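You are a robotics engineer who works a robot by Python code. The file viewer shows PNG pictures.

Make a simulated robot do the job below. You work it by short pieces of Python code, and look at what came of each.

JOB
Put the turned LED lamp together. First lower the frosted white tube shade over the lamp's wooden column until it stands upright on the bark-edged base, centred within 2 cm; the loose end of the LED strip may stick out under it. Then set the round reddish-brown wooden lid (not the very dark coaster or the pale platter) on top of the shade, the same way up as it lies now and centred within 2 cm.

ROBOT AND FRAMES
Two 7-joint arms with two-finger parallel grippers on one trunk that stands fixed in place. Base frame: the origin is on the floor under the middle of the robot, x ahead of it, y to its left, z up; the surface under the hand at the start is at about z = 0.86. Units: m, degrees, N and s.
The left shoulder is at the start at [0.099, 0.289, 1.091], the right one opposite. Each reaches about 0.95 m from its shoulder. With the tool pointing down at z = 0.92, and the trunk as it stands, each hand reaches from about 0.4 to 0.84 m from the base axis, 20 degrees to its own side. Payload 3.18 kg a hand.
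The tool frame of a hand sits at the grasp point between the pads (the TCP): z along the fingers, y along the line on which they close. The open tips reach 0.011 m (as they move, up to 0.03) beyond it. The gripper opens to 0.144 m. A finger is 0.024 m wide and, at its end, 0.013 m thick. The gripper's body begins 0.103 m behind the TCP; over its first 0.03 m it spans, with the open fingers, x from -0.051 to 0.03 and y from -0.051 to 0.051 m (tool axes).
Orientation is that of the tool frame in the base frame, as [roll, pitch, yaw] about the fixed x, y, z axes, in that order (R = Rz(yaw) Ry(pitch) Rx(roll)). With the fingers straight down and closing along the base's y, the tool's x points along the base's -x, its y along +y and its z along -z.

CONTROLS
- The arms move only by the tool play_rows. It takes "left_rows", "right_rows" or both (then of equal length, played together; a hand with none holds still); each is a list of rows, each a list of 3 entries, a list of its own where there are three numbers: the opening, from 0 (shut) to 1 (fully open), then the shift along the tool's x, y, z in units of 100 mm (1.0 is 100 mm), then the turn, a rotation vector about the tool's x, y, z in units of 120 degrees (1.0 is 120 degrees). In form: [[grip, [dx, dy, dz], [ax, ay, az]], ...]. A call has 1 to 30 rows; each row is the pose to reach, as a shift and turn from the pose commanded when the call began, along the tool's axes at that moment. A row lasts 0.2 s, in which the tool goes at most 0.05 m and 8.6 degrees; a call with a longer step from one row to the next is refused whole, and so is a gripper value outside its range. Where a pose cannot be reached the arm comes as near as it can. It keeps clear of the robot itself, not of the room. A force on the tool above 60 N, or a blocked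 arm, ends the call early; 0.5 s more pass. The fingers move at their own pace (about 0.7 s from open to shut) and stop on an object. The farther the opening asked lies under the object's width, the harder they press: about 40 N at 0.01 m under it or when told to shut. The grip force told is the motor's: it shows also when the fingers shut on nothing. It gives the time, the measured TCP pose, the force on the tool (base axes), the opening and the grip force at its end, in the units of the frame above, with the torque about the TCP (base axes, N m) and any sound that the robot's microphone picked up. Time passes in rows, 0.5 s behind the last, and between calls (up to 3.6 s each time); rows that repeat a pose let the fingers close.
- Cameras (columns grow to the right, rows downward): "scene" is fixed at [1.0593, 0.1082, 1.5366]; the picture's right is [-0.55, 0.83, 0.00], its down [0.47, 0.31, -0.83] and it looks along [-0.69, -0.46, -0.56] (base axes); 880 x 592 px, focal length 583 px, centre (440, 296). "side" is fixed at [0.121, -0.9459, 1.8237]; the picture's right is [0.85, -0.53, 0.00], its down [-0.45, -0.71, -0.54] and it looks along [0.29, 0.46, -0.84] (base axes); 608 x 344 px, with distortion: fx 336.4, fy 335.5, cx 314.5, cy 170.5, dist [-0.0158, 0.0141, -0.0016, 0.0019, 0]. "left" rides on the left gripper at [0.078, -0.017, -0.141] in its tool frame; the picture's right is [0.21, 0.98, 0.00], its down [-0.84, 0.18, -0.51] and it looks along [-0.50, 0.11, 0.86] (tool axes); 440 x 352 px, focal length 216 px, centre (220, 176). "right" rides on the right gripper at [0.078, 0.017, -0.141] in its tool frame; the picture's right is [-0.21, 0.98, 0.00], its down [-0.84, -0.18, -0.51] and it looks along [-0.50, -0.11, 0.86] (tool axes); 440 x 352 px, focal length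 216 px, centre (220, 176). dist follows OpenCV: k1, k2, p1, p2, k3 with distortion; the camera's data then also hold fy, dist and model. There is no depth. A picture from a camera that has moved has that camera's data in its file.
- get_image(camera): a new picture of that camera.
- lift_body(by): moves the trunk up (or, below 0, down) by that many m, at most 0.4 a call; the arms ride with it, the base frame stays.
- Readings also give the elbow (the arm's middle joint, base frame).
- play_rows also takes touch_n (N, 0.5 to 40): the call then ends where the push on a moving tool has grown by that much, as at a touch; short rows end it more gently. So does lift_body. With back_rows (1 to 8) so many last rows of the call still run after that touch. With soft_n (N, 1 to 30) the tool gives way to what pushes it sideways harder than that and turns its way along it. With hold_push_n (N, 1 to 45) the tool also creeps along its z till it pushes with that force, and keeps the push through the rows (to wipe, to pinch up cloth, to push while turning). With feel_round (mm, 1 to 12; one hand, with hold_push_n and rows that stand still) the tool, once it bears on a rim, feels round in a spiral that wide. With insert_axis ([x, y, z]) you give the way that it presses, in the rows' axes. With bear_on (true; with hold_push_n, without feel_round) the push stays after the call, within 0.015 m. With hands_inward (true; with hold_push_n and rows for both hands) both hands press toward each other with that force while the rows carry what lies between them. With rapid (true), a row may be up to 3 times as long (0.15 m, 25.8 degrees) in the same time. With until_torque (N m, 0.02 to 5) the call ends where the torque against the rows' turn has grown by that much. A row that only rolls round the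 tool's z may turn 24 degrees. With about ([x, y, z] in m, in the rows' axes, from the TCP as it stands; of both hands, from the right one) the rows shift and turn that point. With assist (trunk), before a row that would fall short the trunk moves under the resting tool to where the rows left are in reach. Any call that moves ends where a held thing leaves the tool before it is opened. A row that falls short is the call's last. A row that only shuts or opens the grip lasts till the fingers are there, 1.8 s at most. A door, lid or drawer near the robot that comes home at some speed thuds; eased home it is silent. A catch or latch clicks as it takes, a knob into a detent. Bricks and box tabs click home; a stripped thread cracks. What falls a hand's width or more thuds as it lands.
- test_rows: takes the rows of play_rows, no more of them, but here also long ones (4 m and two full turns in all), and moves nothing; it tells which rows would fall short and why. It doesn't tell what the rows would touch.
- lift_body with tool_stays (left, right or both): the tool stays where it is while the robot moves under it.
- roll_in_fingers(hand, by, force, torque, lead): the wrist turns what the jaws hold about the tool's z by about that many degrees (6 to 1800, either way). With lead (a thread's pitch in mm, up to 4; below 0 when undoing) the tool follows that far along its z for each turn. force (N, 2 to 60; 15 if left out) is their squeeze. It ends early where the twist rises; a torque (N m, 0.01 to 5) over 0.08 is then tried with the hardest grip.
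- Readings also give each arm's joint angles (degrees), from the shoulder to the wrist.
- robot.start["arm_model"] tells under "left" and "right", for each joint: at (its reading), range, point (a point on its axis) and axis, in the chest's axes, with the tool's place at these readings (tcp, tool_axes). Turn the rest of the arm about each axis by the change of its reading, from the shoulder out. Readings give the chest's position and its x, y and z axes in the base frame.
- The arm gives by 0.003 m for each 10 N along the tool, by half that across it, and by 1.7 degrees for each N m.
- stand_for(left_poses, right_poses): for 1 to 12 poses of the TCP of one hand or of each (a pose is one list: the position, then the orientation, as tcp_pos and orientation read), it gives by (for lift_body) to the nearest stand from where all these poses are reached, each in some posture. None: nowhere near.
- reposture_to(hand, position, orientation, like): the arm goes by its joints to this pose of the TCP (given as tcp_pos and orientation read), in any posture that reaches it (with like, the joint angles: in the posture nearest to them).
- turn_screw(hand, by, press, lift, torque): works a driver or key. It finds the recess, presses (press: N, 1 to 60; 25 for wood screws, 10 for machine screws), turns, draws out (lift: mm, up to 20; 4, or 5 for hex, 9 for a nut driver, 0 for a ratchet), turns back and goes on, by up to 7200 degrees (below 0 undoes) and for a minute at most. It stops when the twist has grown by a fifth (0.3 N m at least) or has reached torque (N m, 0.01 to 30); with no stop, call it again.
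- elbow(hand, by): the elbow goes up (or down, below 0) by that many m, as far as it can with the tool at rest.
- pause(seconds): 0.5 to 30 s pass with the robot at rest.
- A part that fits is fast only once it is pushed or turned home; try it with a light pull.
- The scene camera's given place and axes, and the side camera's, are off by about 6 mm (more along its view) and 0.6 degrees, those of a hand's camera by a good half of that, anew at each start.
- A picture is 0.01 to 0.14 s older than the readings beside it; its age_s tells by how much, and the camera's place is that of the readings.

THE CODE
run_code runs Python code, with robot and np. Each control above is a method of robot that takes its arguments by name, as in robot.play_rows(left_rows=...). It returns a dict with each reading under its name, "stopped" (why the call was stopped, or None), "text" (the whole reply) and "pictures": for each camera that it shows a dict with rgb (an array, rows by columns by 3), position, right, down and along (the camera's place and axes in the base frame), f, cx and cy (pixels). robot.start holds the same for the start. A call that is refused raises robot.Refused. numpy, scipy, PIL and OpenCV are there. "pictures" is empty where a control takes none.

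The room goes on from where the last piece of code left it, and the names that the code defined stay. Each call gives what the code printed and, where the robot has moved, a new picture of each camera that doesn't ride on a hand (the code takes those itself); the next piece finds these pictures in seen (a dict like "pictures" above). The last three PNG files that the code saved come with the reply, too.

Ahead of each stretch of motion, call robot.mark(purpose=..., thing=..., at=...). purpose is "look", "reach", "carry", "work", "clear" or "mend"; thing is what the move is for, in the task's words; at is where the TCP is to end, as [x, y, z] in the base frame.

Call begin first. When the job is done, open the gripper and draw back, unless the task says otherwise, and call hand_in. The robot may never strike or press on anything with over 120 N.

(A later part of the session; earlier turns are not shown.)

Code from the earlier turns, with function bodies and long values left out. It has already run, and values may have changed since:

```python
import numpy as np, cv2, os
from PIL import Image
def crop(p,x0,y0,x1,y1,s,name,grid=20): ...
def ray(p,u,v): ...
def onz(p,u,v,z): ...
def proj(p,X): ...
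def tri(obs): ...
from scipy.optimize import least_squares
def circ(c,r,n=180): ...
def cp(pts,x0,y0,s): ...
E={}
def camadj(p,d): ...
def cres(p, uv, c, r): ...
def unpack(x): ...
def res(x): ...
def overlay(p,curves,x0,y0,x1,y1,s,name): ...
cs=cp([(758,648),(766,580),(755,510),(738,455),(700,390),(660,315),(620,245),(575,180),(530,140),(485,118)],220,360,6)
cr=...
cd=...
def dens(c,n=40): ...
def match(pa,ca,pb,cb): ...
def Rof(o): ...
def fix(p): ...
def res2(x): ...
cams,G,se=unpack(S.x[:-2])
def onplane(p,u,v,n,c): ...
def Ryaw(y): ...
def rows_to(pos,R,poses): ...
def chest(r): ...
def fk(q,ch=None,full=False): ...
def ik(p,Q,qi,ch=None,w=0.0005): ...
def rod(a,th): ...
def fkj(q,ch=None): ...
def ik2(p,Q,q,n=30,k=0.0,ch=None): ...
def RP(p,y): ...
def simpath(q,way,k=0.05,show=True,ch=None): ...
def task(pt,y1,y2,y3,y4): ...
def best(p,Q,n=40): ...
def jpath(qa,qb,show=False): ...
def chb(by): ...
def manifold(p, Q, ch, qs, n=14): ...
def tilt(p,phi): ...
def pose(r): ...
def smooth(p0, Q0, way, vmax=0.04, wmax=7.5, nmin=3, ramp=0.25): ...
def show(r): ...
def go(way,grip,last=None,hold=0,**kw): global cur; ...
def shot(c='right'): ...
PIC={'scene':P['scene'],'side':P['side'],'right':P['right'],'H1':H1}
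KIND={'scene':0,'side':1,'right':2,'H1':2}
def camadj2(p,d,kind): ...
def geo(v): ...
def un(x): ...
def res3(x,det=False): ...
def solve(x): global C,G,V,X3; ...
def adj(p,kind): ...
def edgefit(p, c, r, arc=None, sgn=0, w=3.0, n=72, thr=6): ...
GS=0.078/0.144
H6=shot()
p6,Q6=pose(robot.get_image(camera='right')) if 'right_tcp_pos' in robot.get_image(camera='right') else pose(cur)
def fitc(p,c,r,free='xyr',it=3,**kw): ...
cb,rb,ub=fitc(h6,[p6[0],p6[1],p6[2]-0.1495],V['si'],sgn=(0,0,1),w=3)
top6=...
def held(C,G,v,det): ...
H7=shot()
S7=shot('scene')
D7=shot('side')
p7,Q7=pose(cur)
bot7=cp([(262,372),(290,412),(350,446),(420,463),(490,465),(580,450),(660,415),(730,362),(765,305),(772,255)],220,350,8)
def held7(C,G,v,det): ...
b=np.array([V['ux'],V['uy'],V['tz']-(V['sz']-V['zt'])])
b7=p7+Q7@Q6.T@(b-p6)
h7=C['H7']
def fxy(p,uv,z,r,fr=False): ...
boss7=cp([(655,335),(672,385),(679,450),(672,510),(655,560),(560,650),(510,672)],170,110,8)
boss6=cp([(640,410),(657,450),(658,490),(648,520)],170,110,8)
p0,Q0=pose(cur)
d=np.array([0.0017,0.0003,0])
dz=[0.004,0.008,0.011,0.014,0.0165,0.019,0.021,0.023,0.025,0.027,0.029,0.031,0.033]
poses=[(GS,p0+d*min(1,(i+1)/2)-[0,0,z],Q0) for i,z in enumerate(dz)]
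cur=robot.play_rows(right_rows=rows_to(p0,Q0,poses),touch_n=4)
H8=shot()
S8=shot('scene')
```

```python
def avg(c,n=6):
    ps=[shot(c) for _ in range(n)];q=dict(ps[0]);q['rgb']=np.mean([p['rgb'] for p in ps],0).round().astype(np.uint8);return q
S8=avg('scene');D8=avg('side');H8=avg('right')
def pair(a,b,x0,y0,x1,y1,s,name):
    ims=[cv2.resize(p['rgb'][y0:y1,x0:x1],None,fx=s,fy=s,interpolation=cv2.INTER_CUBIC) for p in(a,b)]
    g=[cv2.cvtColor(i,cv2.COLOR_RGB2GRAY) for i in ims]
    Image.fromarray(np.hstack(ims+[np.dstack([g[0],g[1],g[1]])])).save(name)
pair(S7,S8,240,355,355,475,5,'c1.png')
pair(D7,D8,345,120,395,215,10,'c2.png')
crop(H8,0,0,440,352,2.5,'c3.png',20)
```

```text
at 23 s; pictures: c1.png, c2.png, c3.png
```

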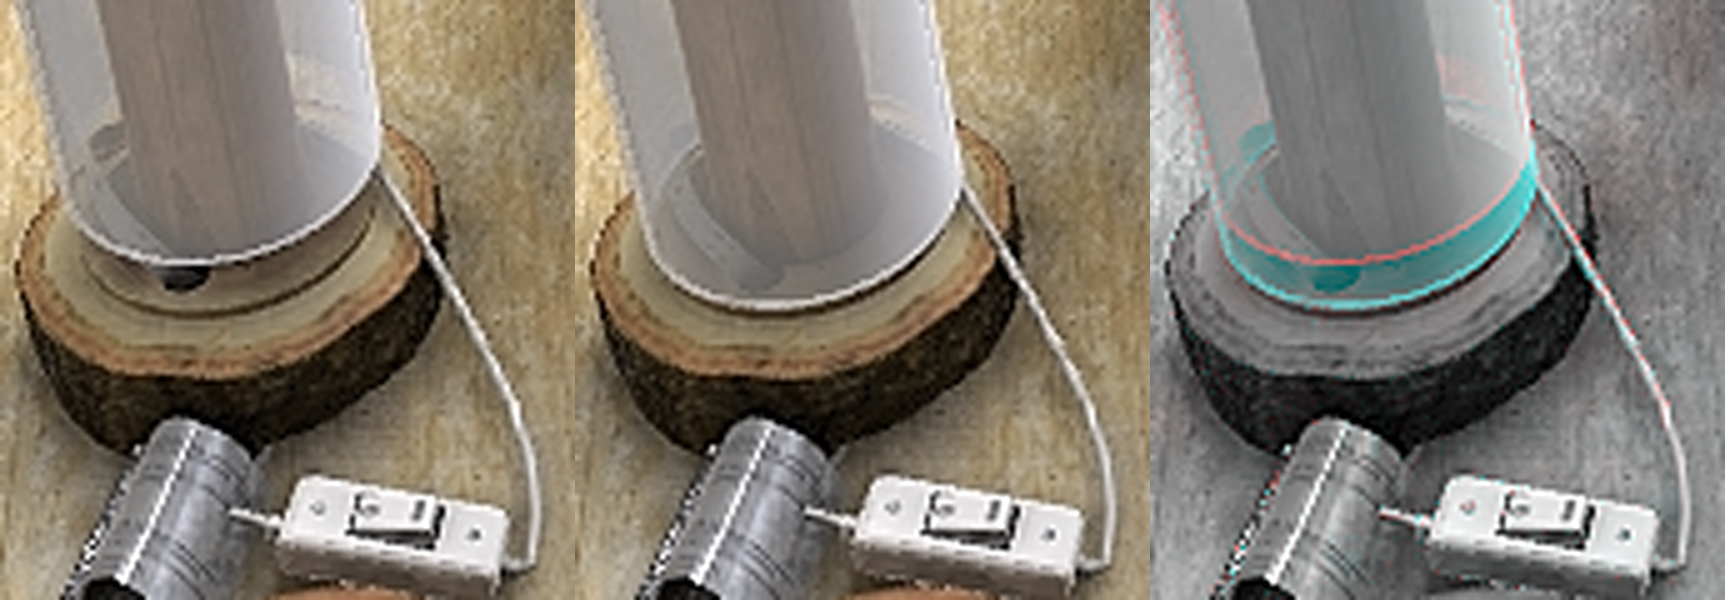

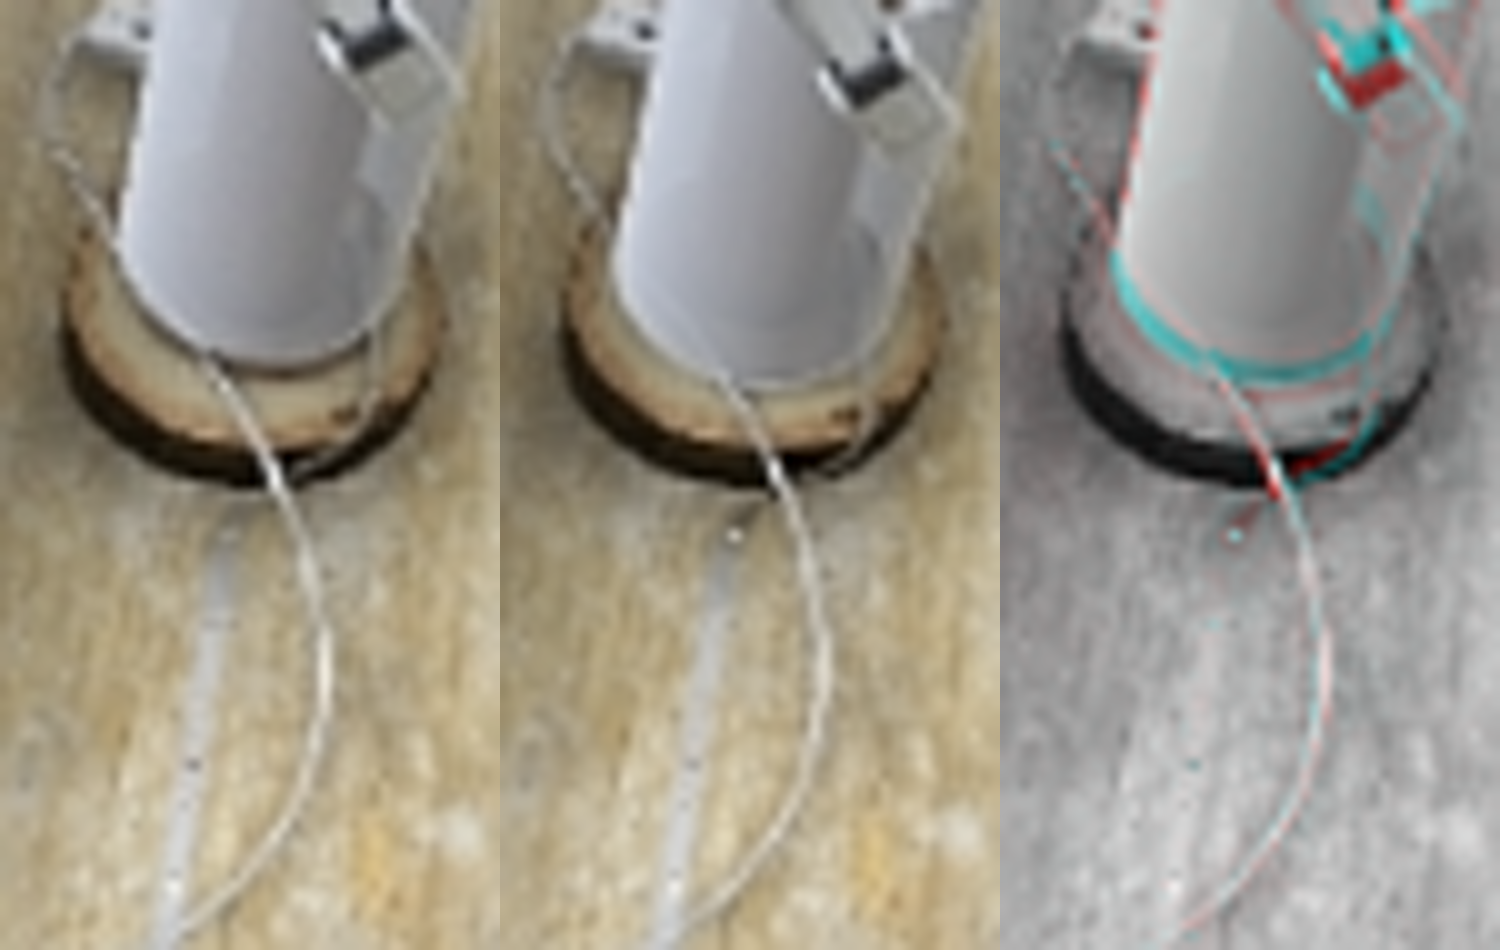

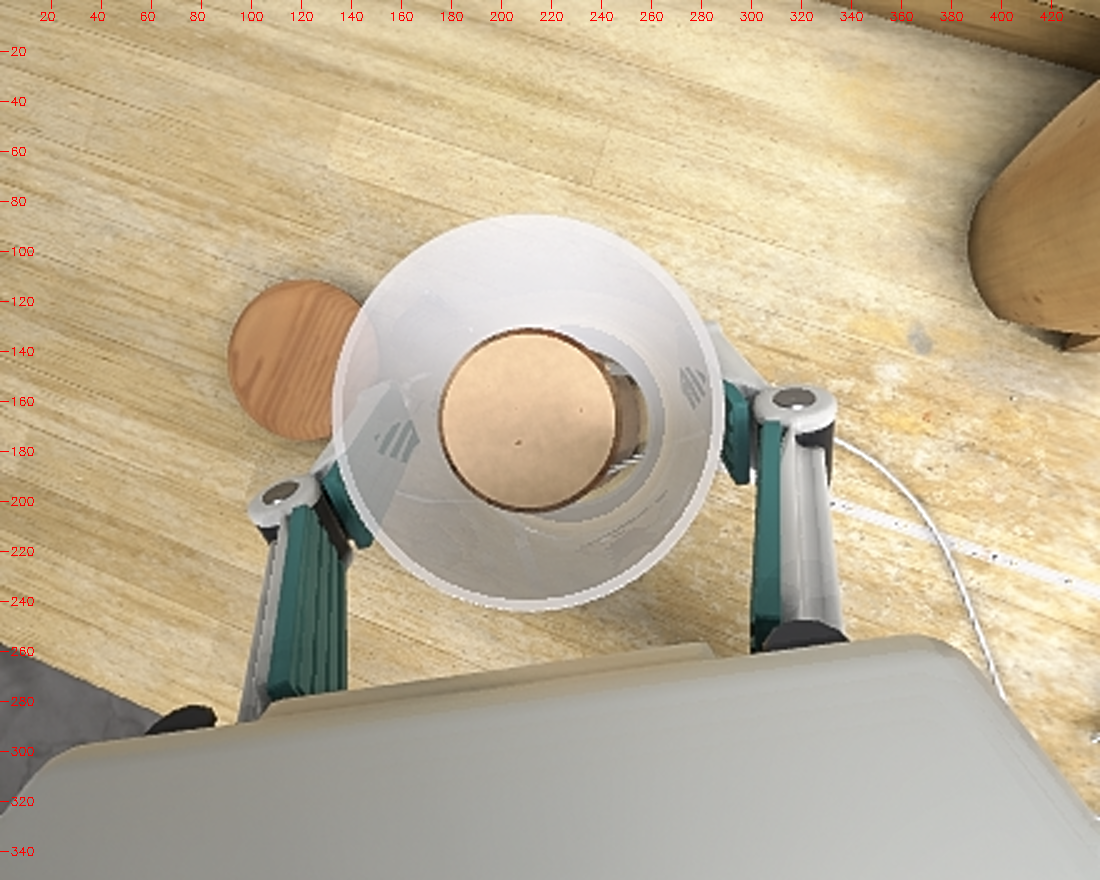

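```python
cc=G['boss'][0]
def pol(X): d=X[:2]-cc[:2];return (round(float(np.linalg.norm(d)),4),round(float(np.degrees(np.arctan2(d[1],d[0]))%360)),round(float(X[2]),4))
c6=cp([(110,858),(250,858),(340,856),(440,848),(520,822),(600,795),(680,755),(775,712),(860,675),(930,648)],200,135,16)
def match2(pa,ca,pb,cb):
    D=dens(cb)
    for q in ca:
        X,e=min((tri([(pa,*q),(pb,*d)]) for d in D[::2]),key=lambda t:t[1][0]);print(X,e[0],pol(X))
print('cord H6/scene');match2(C['H6'],c6[:5],C['scene'],cs)
print('cord H6/side');match2(C['H6'],c6,C['side'],cd)
print('cord H6/right');match2(C['H6'],c6,C['right'],cr)
print('edge',[pol(onz(C['H6'],*q,0.891)) for q in cp([(125,520),(165,730),(260,845),(400,925),(580,965),(760,915),(900,770),(955,540),(850,230),(600,100),(330,170)],200,135,16)])
print('strip top view',[pol(onz(C['H6'],*q,0.9)) for q in cp([(620,290),(710,315),(800,320),(905,340)],200,135,16)])
print('hole',[pol(onz(C['scene'],*q,V['bz'])) for q in cp([(318,312),(345,317),(370,300),(345,300)],220,360,6)])
ss=cp([(335,298),(290,262),(255,215),(235,170),(240,135),(262,125)],220,360,6)
sd_=cp([(650,390),(668,450),(678,530),(680,620),(655,690),(600,735),(550,755)],340,120,16)
print('strip');match2(C['scene'],ss,C['side'],sd_)
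h8=adj(H8,2);p8,Q8=pose(cur)
cb8,_,_=fitc(h8,[0.642,-0.461,0.9005],V['si'],free='xy',sgn=(0,0,1),w=2.5,arc=[(0,70),(300,360)])
col8=cp([(41,470),(65,350),(135,250),(230,190),(335,168),(450,190),(545,255),(610,355),(632,470),(605,590),(535,685),(440,745),(335,763),(225,742),(130,680),(65,585)],170,110,8)
print('col8',fxy(h8,col8,V['cz'],V['cr'],True),'cam',h8['position'],H8['position']-H7['position'],p8-p7)
crop(H8,125,75,300,255,6,'c1.png',10)
```

```text
cord H6/scene
[ 0.6297 -0.3781  0.886 ] 0.0 (0.0836, 100, 0.886)
[ 0.6207 -0.3982  0.8899] 0.0 (0.0665, 111, 0.8899)
[ 0.6154 -0.4111  0.8928] 0.0 (0.057, 120, 0.8928)
[ 0.6102 -0.4254  0.8952] 0.0 (0.0487, 134, 0.8952)
[ 0.609  -0.4383  0.9012] 0.0001 (0.0414, 148, 0.9012)
cord H6/side
[ 0.6296 -0.3751  0.8696] 0.0 (0.0866, 100, 0.8696)
[ 0.6205 -0.397   0.8823] 0.0001 (0.0677, 110, 0.8823)
[ 0.6151 -0.4105  0.8898] 0.0002 (0.0577, 120, 0.8898)
[ 0.6102 -0.4254  0.8966] 0.0001 (0.0487, 134, 0.8966)
[ 0.609  -0.4382  0.8989] 0.0002 (0.0415, 148, 0.8989)
[ 0.6076 -0.4504  0.9022] 0.0002 (0.0378, 165, 0.9022)
[ 0.6078 -0.4633  0.9001] 0.0002 (0.0363, 185, 0.9001)
[ 0.6077 -0.4788  0.8964] 0.0002 (0.0407, 207, 0.8964)
[ 0.6071 -0.492   0.8949] 0.0002 (0.0486, 221, 0.8949)
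[ 0.6064 -0.5031  0.8931] 0.0 (0.0569, 229, 0.8931)
cord H6/right
[ 0.6296 -0.3768  0.8771] 0.0003 (0.0849, 100, 0.8771)
[ 0.6207 -0.3979  0.8885] 0.0001 (0.0667, 110, 0.8885)
[ 0.6154 -0.4116  0.8952] 0.0002 (0.0566, 120, 0.8952)
[ 0.6105 -0.4259  0.9014] 0.0001 (0.0481, 134, 0.9014)
[ 0.6091 -0.4383  0.9028] 0.0001 (0.0413, 148, 0.9028)
[ 0.6078 -0.4509  0.9047] 0.0002 (0.0374, 165, 0.9047)
[ 0.6081 -0.4633  0.9031] 0.0003 (0.036, 185, 0.9031)
[ 0.6079 -0.4783  0.9019] 0.0003 (0.0403, 206, 0.9019)
[ 0.6074 -0.4923  0.8989] 0.0003 (0.0485, 221, 0.8989)
[ 0.6066 -0.5031  0.8966] 0.0002 (0.0567, 229, 0.8966)
edge [(0.0652, 62, 0.891), (0.0655, 90, 0.891), (0.0638, 110, 0.891), (0.0621, 132, 0.891), (0.0633, 158, 0.891), (0.0631, 183, 0.891), (0.0608, 211, 0.891), (0.0584, 245, 0.891), (0.0627, 291, 0.891), (0.0656, 329, 0.891), (0.0651, 6, 0.891)]
strip top view [(0.0377, 320, 0.9), (0.0397, 300, 0.9), (0.0476, 287, 0.9), (0.0581, 274, 0.9)]
hole [(0.0345, 13, 0.8949), (0.0343, 25, 0.8949), (0.028, 33, 0.8949), (0.0288, 21, 0.8949)]
strip
[ 0.637  -0.504   0.8374] 0.0002 (0.0441, 261, 0.8374)
[ 0.643  -0.5117  0.8516] 0.0001 (0.0513, 269, 0.8516)
[ 0.6709 -0.48    0.9081] 0.0 (0.0333, 324, 0.9081)
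[ 0.6607 -0.4994  0.9055] 0.0 (0.0424, 293, 0.9055)
[ 0.6593 -0.4959  0.9183] 0.0 (0.0386, 293, 0.9183)
[ 0.6327 -0.5257  0.8865] 0.0001 (0.0662, 260, 0.8865)
fit [ 0.6451 -0.4607  0.9005] 0.045 22 0.17
col8 (array([ 0.6447, -0.461 ,  0.0248]), array([ 0.1, -0. , -0.1, -0.2,  0. ,  0.1,  0. , -0. ,  0.1,  0. , -0.1,
       -0. , -0.1,  0. ,  0.1,  0.1])) cam [ 0.63459056 -0.47887119  1.21476881] [ 0.0029 -0.0009 -0.0157] [ 0.0017 -0.0008 -0.016 ]
at 23 s; pictures: c1.png
```

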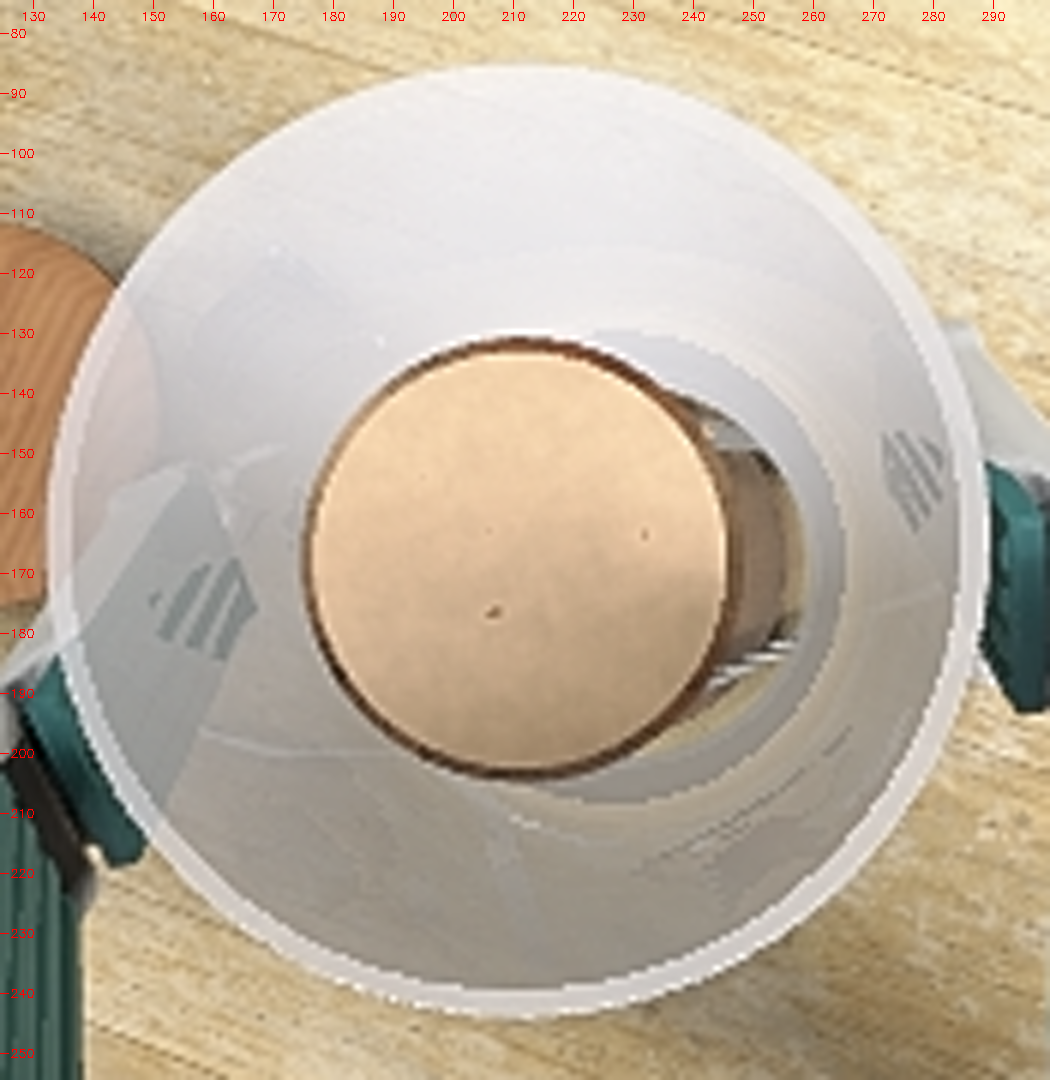

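```python
ct8,_,_=fitc(h8,[0.6455,-0.461,p8[2]+0.0318],V['sr'],free='xy',sgn=(0,0,-1),w=2.0,arc=[(30,140),(215,335)])
ct7,_,_=fitc(C['H7'],[0.642,-0.4602,p7[2]+0.0318],V['sr'],free='xy',sgn=(0,0,-1),w=2.0,arc=[(30,140),(215,335)])
cb7,_,_=fitc(C['H7'],[0.6426,-0.4605,0.9166],V['si'],free='xy',sgn=(0,0,1),w=2.5,arc=[(0,90),(290,360)])
print('lean now',(ct8-cb8).round(4),'before',(ct7-cb7).round(4))
p0,Q0=pose(cur)
robot.mark(purpose='mend',thing='cord lying across the lamp base',at=(p0+[0.0155,0,0.011]).tolist())
poses=[(GS,p0+d,Q0) for d in np.array([[0,0,0.005],[0.003,0,0.010],[0.009,0,0.0115],[0.014,0,0.0115],[0.0155,0,0.011]])]
cur=robot.play_rows(right_rows=rows_to(p0,Q0,poses));show(cur)
H9=avg('right',3);S9=avg('scene',3)
crop(H9,125,75,300,255,6,'c1.png',10)
crop(S9,220,350,360,480,8,'c2.png',10)
```

```text
fit [ 0.646  -0.4617  1.0859] 0.0479 46 0.12
fit [ 0.6421 -0.4604  1.1019] 0.0479 46 0.13
fit [ 0.6447 -0.4592  0.9166] 0.045 30 0.26
lean now [ 0.0009 -0.001   0.1854] before [-0.0025 -0.0012  0.1853]
{'stopped': None, 'right_tcp_pos': [0.6585, -0.4634, 1.066], 'right_orientation': [179.8, -30.3, -14.8], 'right_wrist_force': [0.4, -0.3, -1.2], 'right_torque': [0.03, -0.01, 0.0], 'right_gripper_width': 0.0947, 'right_grasp_force': 39.4, 'right_joint angles': [-13.9, 126.7, 35.6, 100.1, -102.7, 77.7, 27.4], 'right_elbow': [0.2324, -0.5689, 1.2834], 'chest position': [0.0799, -0.0001, 1.0959]}
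[]
at 25 s; pictures: scene, side, c1.png, c2.png
```

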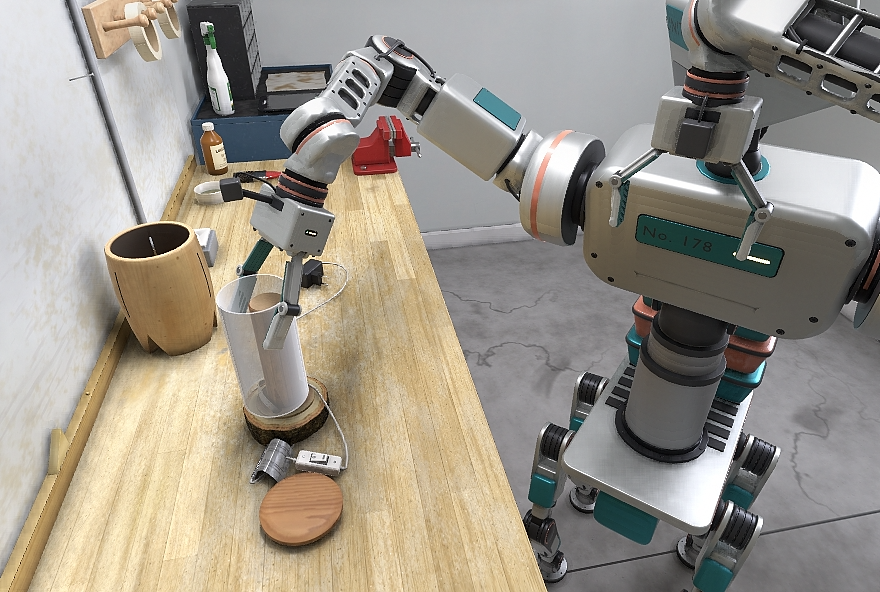

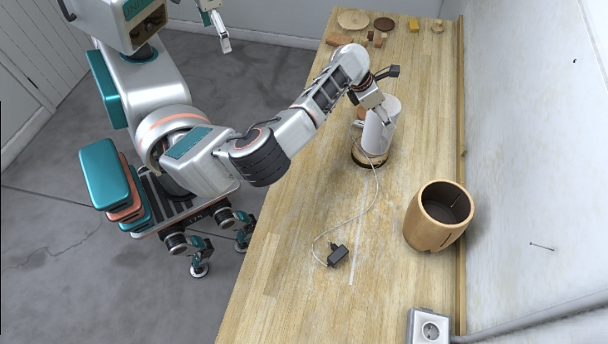

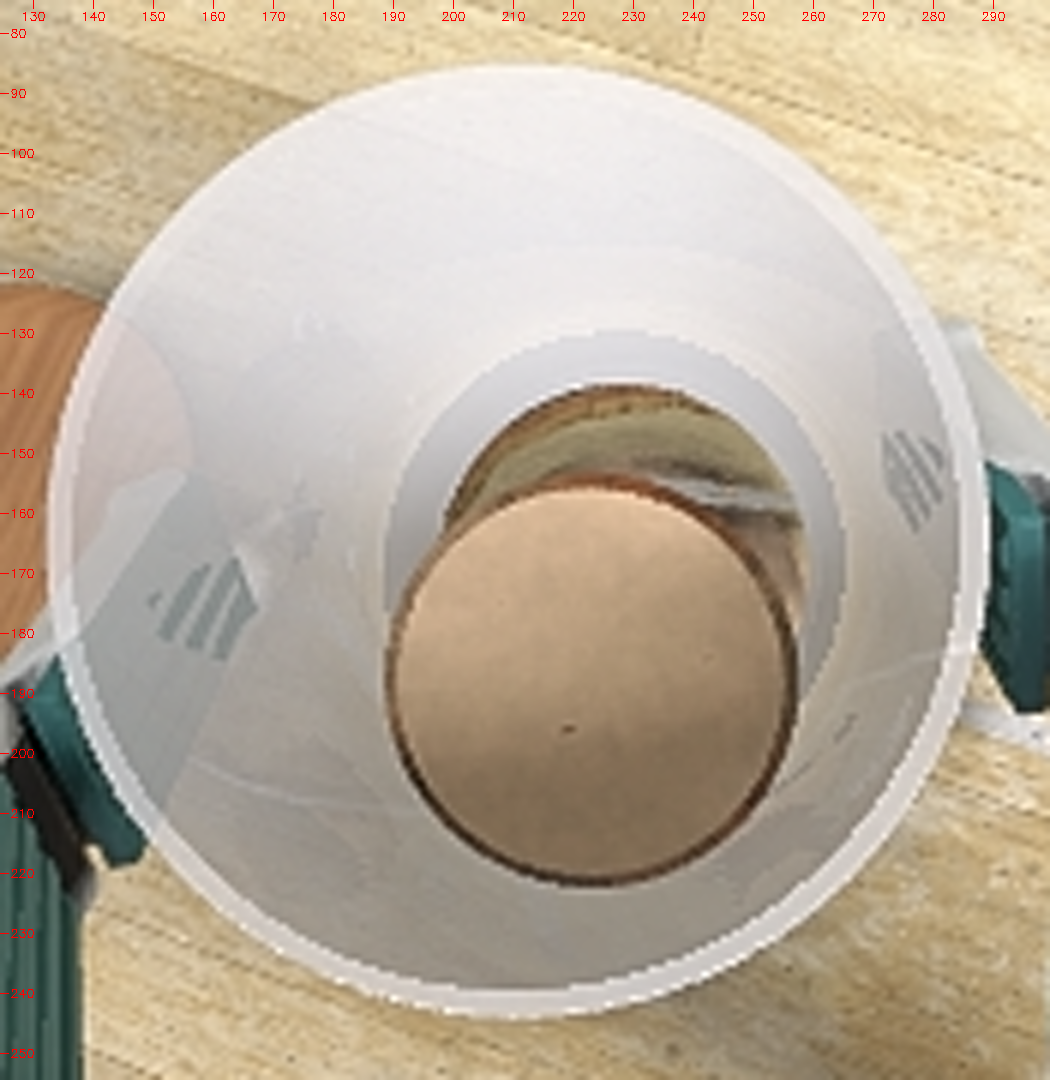

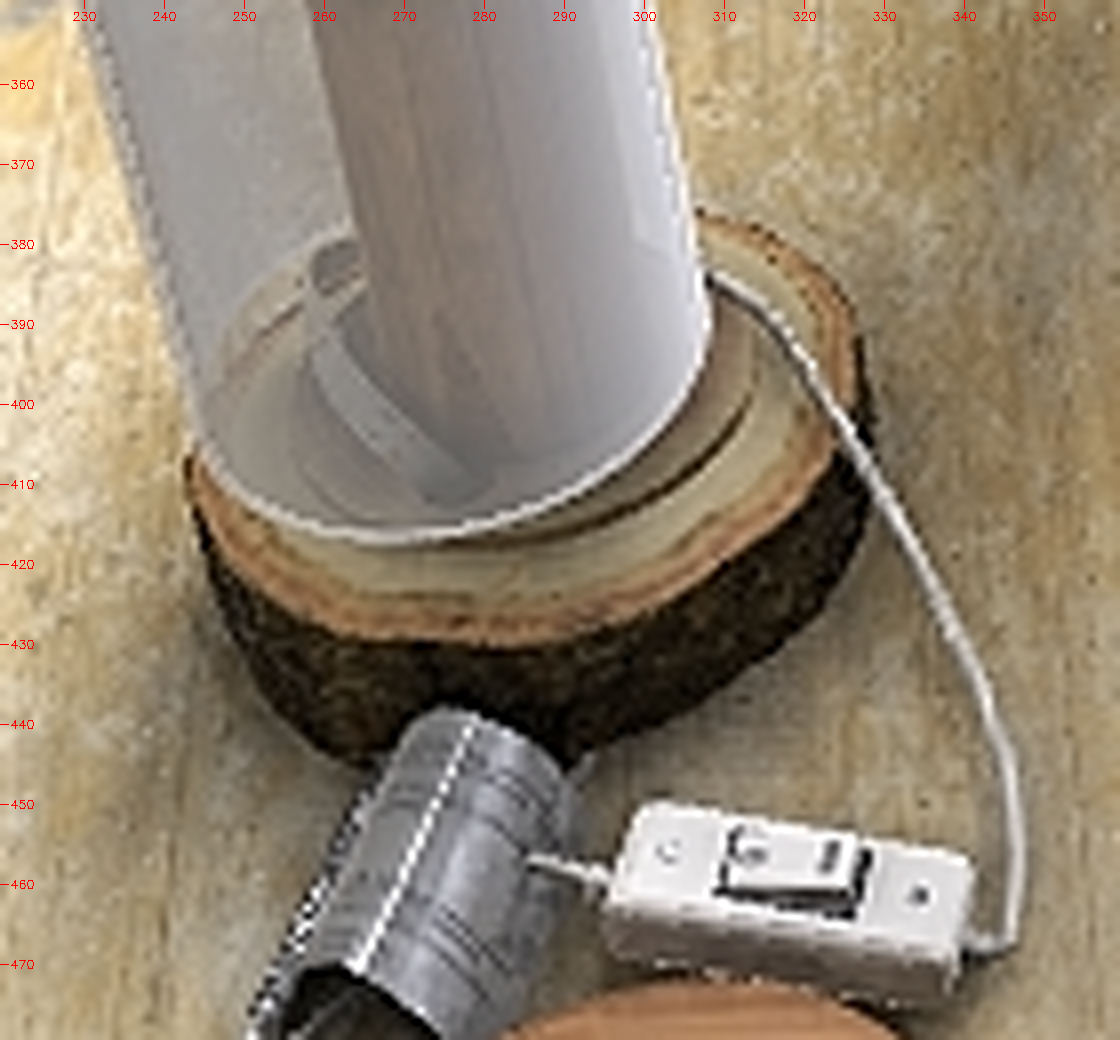

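```python
h9=adj(H9,2);p9,Q9=pose(cur)
cb9,_,_=fitc(h9,[0.661,-0.461,p9[2]-0.1535],V['si'],free='xy',sgn=(0,0,1),w=3,arc=[(200,360)])
col9=cp([(385,680),(405,590),(470,515),(590,472),(690,495),(765,565),(800,680),(775,775),(705,850),(595,888),(490,860),(415,785)],125,75,6)
print('col9',fxy(h9,col9,V['cz'],V['cr'],True))
p0,Q0=pose(cur)
robot.mark(purpose='mend',thing='cord lying across the lamp base',at=(p0+[0,0,-0.016]).tolist())
poses=[(GS,p0-[0,0,z],Q0) for z in [0.003,0.006,0.008,0.010,0.0115,0.013,0.0145,0.016,0.0175,0.019]]
cur=robot.play_rows(right_rows=rows_to(p0,Q0,poses),touch_n=3);show(cur)
H10=avg('right',3);S10=avg('scene',3);D10=avg('side',3)
crop(H10,125,75,300,255,6,'c1.png',10)
crop(S10,220,350,360,480,8,'c2.png',10)
crop(D10,340,120,400,180,14,'c3.png',10)
```

```text
fit [ 0.6583 -0.4617  0.9125] 0.045 32 0.14
col9 (array([ 0.6431, -0.461 ,  0.0247]), array([ 0.1,  0. , -0.5, -0. ,  0.3,  0.1,  0.1, -0.2, -0.5,  0.3,  0.2,
        0. ]))
{'stopped': "stopped in row 8 (right hand): the force on the tool changed by as much as was asked; the commanded pose now lies on the row's line, as far along as the tool got", 'right_tcp_pos': [0.661, -0.462, 1.0545], 'right_orientation': [179.8, -30.3, -14.9], 'right_wrist_force': [-0.2, 0.5, -1.5], 'right_torque': [0.02, -0.03, 0.0], 'right_gripper_width': 0.0947, 'right_grasp_force': 39.6, 'right_joint angles': [-14.7, 126.3, 35.2, 100.9, -103.2, 76.4, 28.8], 'right_elbow': [0.2314, -0.5729, 1.281], 'chest position': [0.08, 0.0, 1.0958]}
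[]
at 27 s; pictures: scene, side, c1.png, c2.png, c3.png
```

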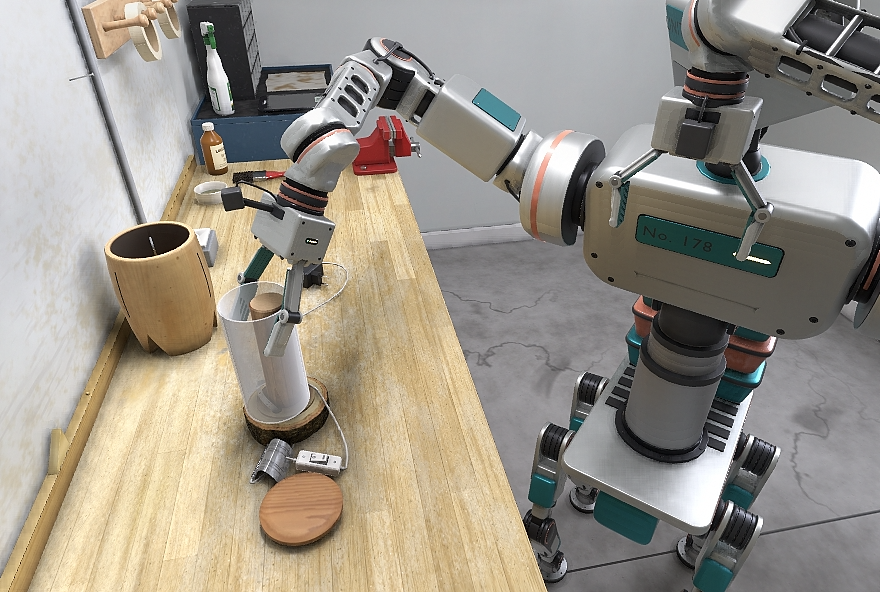

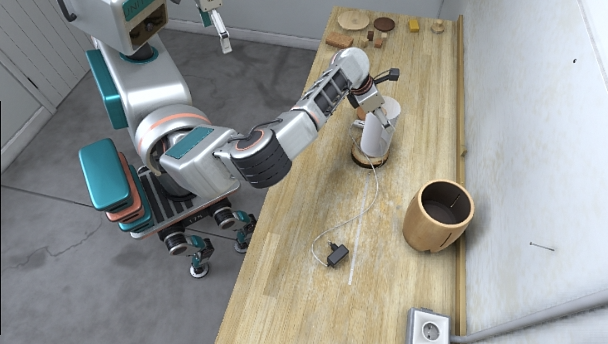

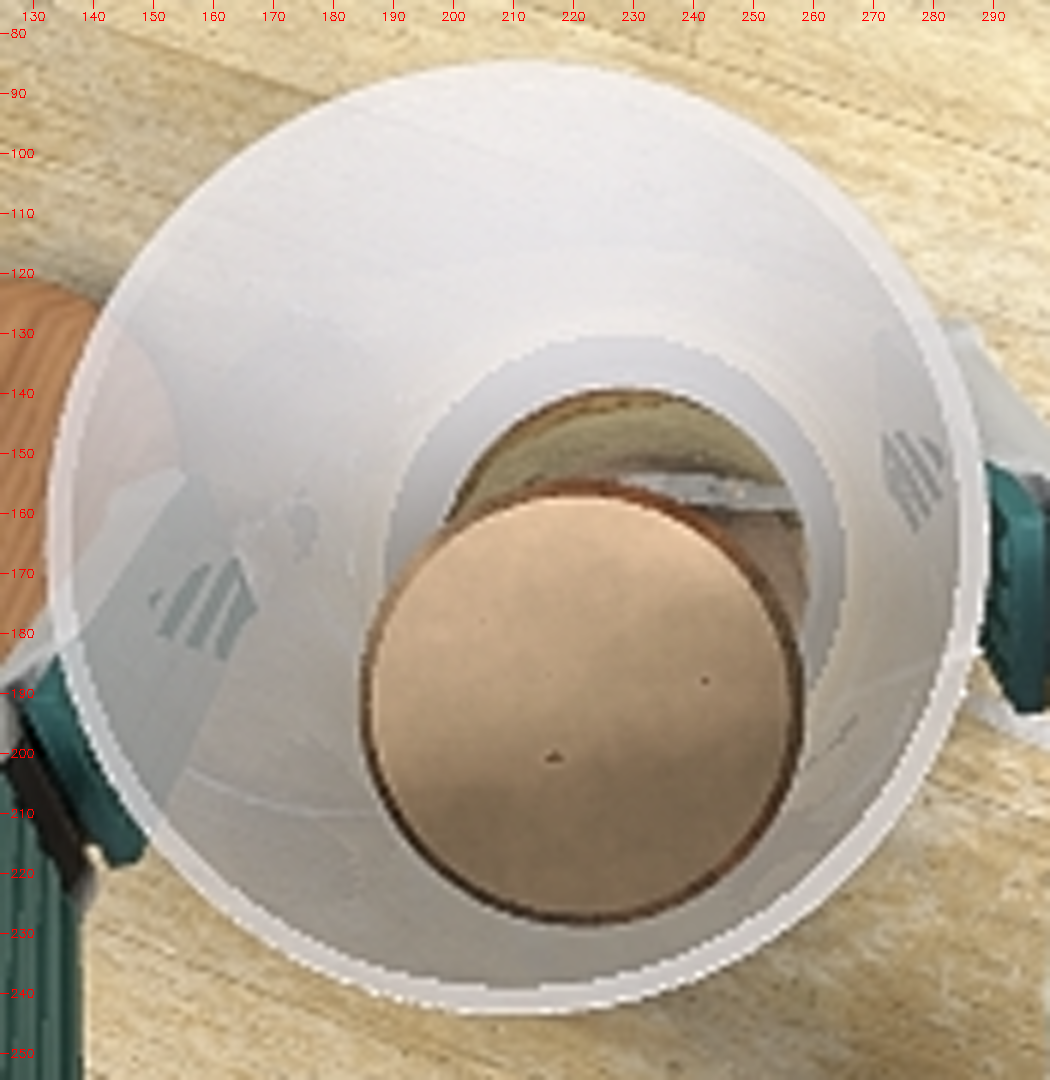

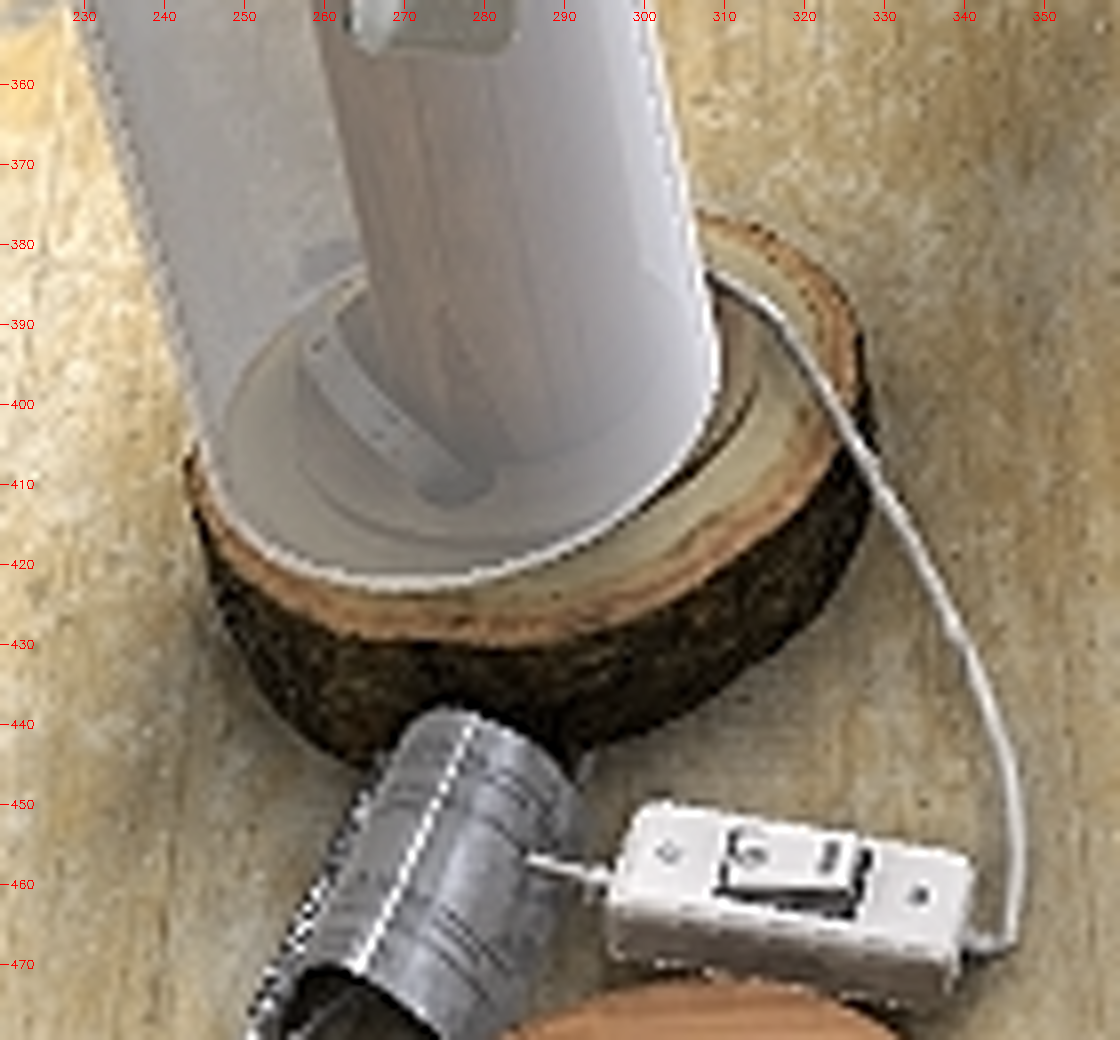

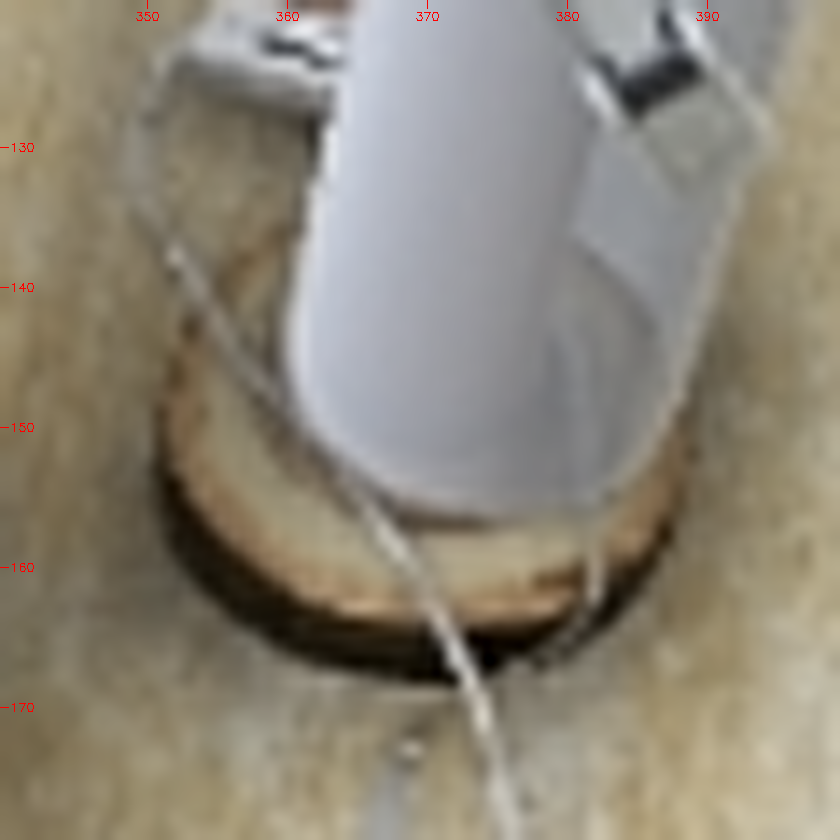

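```python
h10=adj(H10,2);p10,Q10=pose(cur);s10=adj(S10,0)
cb10,_,_=fitc(h10,[0.660,-0.461,p10[2]-0.1535],V['si'],free='xy',sgn=(0,0,1),w=3,arc=[(200,360)])
ct10,_,_=fitc(h10,[0.662,-0.460,p10[2]+0.0318],V['sr'],free='xy',sgn=(0,0,-1),w=2.5,arc=[(30,140),(215,335)])
col10=cp([(359,700),(380,610),(450,525),(580,478),(690,503),(770,580),(806,700),(780,800),(705,885),(585,927),(470,895),(390,815)],125,75,6)
print('col10',fxy(h10,col10,V['cz'],V['cr'],True))
rim10=cp([(222,490),(280,557),(350,585),(420,591),(500,579),(580,548),(650,502),(700,443),(720,380)],220,350,8)
s=least_squares(lambda x:cres(s10,rim10,np.r_[x[0],cb10[1],x[1]],V['sr']),[0.66,0.9],x_scale=0.01);print('rim',s.x,s.fun.round(1))
s=least_squares(lambda x:cres(s10,rim10,x,V['sr']),[0.66,-0.461,0.9],x_scale=0.01);print('rim',s.x,s.fun.round(1))
S0=PIC['scene']
crop(S0,250,372,325,425,14,'c1.png',10)
overlay(C['scene'],[circ(np.r_[cc[:2],z],r,70) for z,r in [(0.8949,0.0248),(0.8949,0.0425),(0.891,0.0425)]],250,372,325,425,14,'c2.png')
pair(S9,S10,295,375,350,475,9,'c3.png')
```

```text
fit [ 0.6593 -0.4625  0.901 ] 0.045 32 0.08
fit [ 0.6621 -0.4626  1.0863] 0.0479 46 0.18
col10 (array([ 0.6435, -0.4611,  0.0249]), array([ 0.1, -0.3, -0.6,  0. ,  0.6,  0.2,  0.1, -0.5, -0.6,  0.4,  0.3,
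        0.2]))
rim [0.65673718 0.89663078] [-0.6 -0.2  0.2  0.3  0.2 -0.1 -0.2 -0.3 -0.4]
rim [ 0.64841133 -0.47459464  0.88204543] [-0.1 -0.1  0.1  0.2  0.1 -0.2 -0.2 -0.1  0.1]
at 27 s; pictures: c1.png, c2.png, c3.png
```

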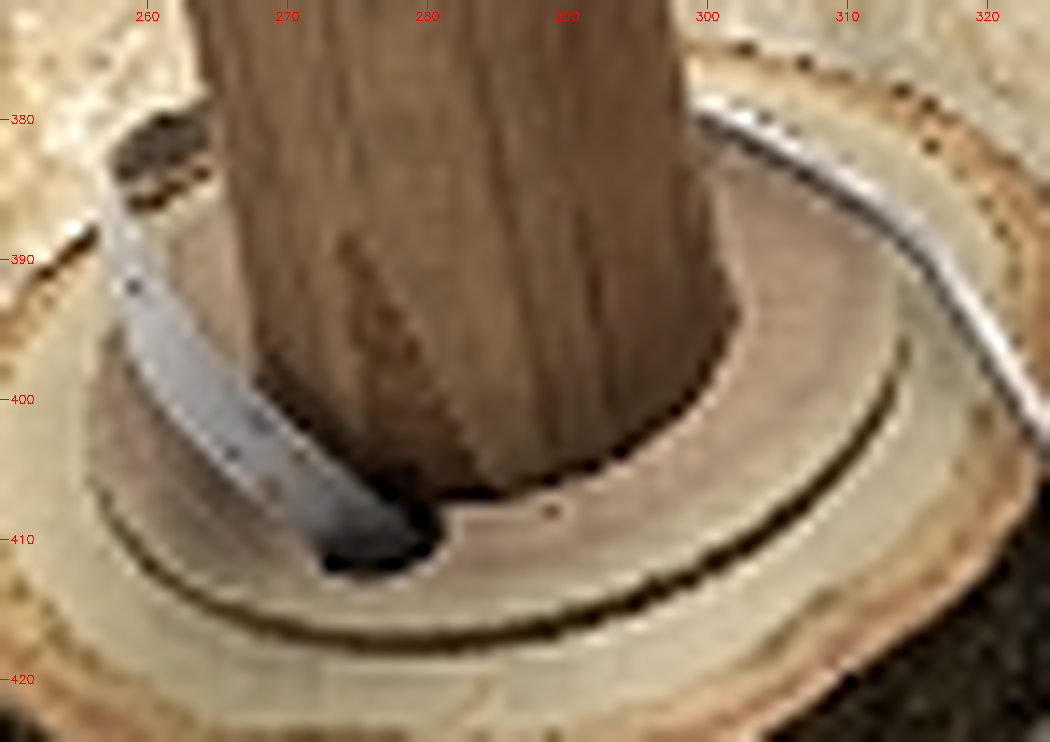

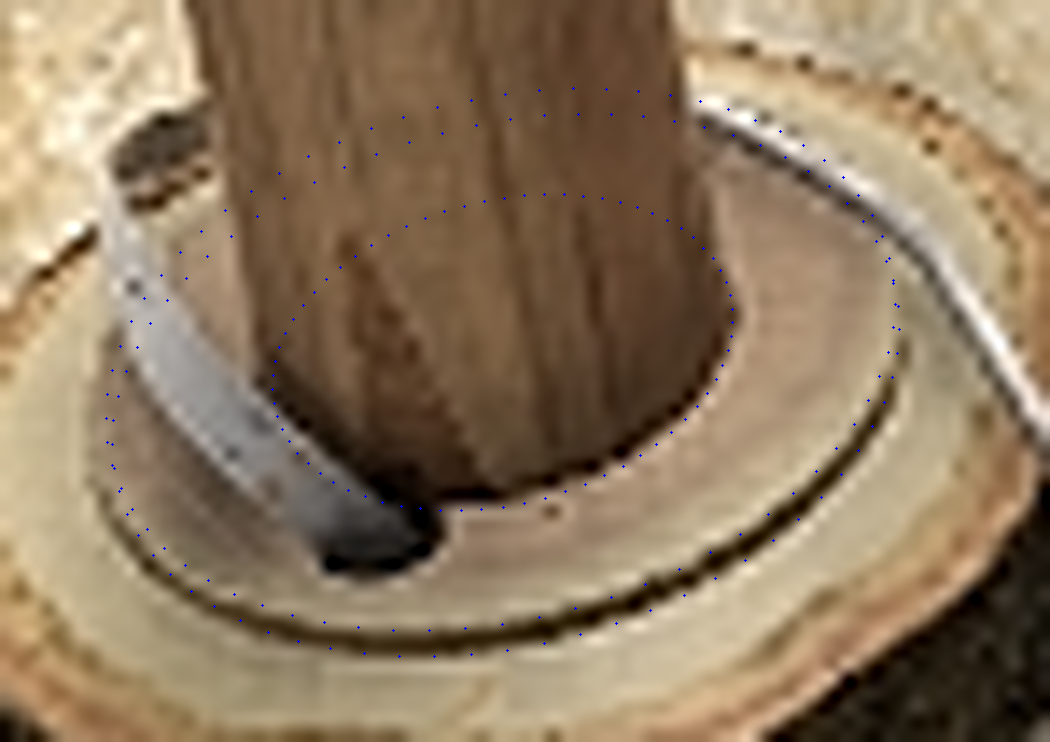

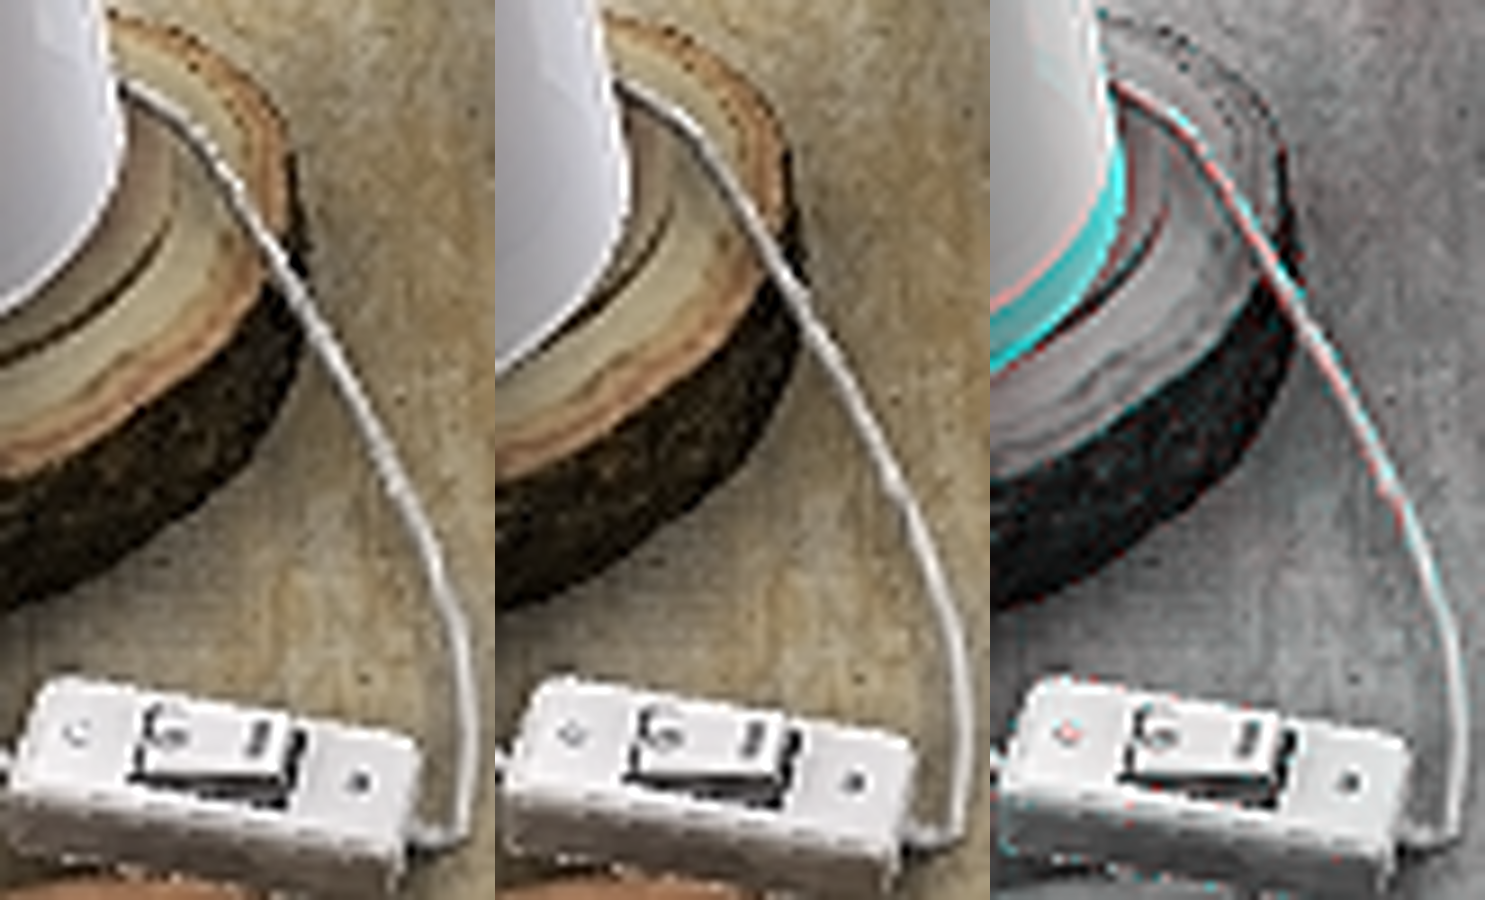

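```python
p0,Q0=pose(cur)
poses=[(GS,p0-[0,0,z],Q0) for z in [0.001,0.002,0.0028,0.0028,0.0028,0.0028,0.0028]]
cur=robot.play_rows(right_rows=rows_to(p0,Q0,poses));print(cur['text'])
H11=avg('right',3);S11=avg('scene',3);D11=avg('side',3)
pair(S10,S11,240,370,335,435,6,'c1.png')
pair(H10,H11,190,130,270,235,7,'c2.png')
pair(D10,D11,345,130,395,180,11,'c3.png')
```

```text
time: 28.4
left_tcp_pos: [0.3434, -0.0148, 1.1828]
left_orientation: [-179.9, -0.1, -179.9]
left_wrist_force: [0.3, -1.0, -0.4]
left_mean force: [-0.13, 0.29, -0.16]
left_torque: [0.04, -0.01, 0.0]
left_gripper_width: 0.1442
left_grasp_force: 0.0
left_joint angles: [144.3, 7.6, -73.9, 95.3, -93.5, 129.9, -127.8]
left_elbow: [0.3706, 0.3048, 1.3358]
right_tcp_pos: [0.659, -0.4636, 1.053]
right_orientation: [-179.9, -30.4, -15.0]
right_wrist_force: [0.3, -0.4, 3.1]
right_mean force: [0.57, -0.69, 3.5]
right_torque: [0.12, -0.07, -0.04]
right_gripper_width: 0.0947
right_grasp_force: 39.7
right_joint angles: [-14.6, 126.0, 35.1, 101.1, -103.4, 76.1, 29.0]
right_elbow: [0.2287, -0.5728, 1.2808]
right joints allow a turn about the tool's z of: [150.0, -200.0]
trunk travel left (down, up): [-0.175, 0.194]
chest position: [0.0796, 0.0001, 1.0959]
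chest axes: [[0.9715, 0.0, -0.237], [0.0, 1.0, -0.0001], [0.237, 0.0001, 0.9715]]
at 28 s; pictures: scene, side, c1.png, c2.png, c3.png
```

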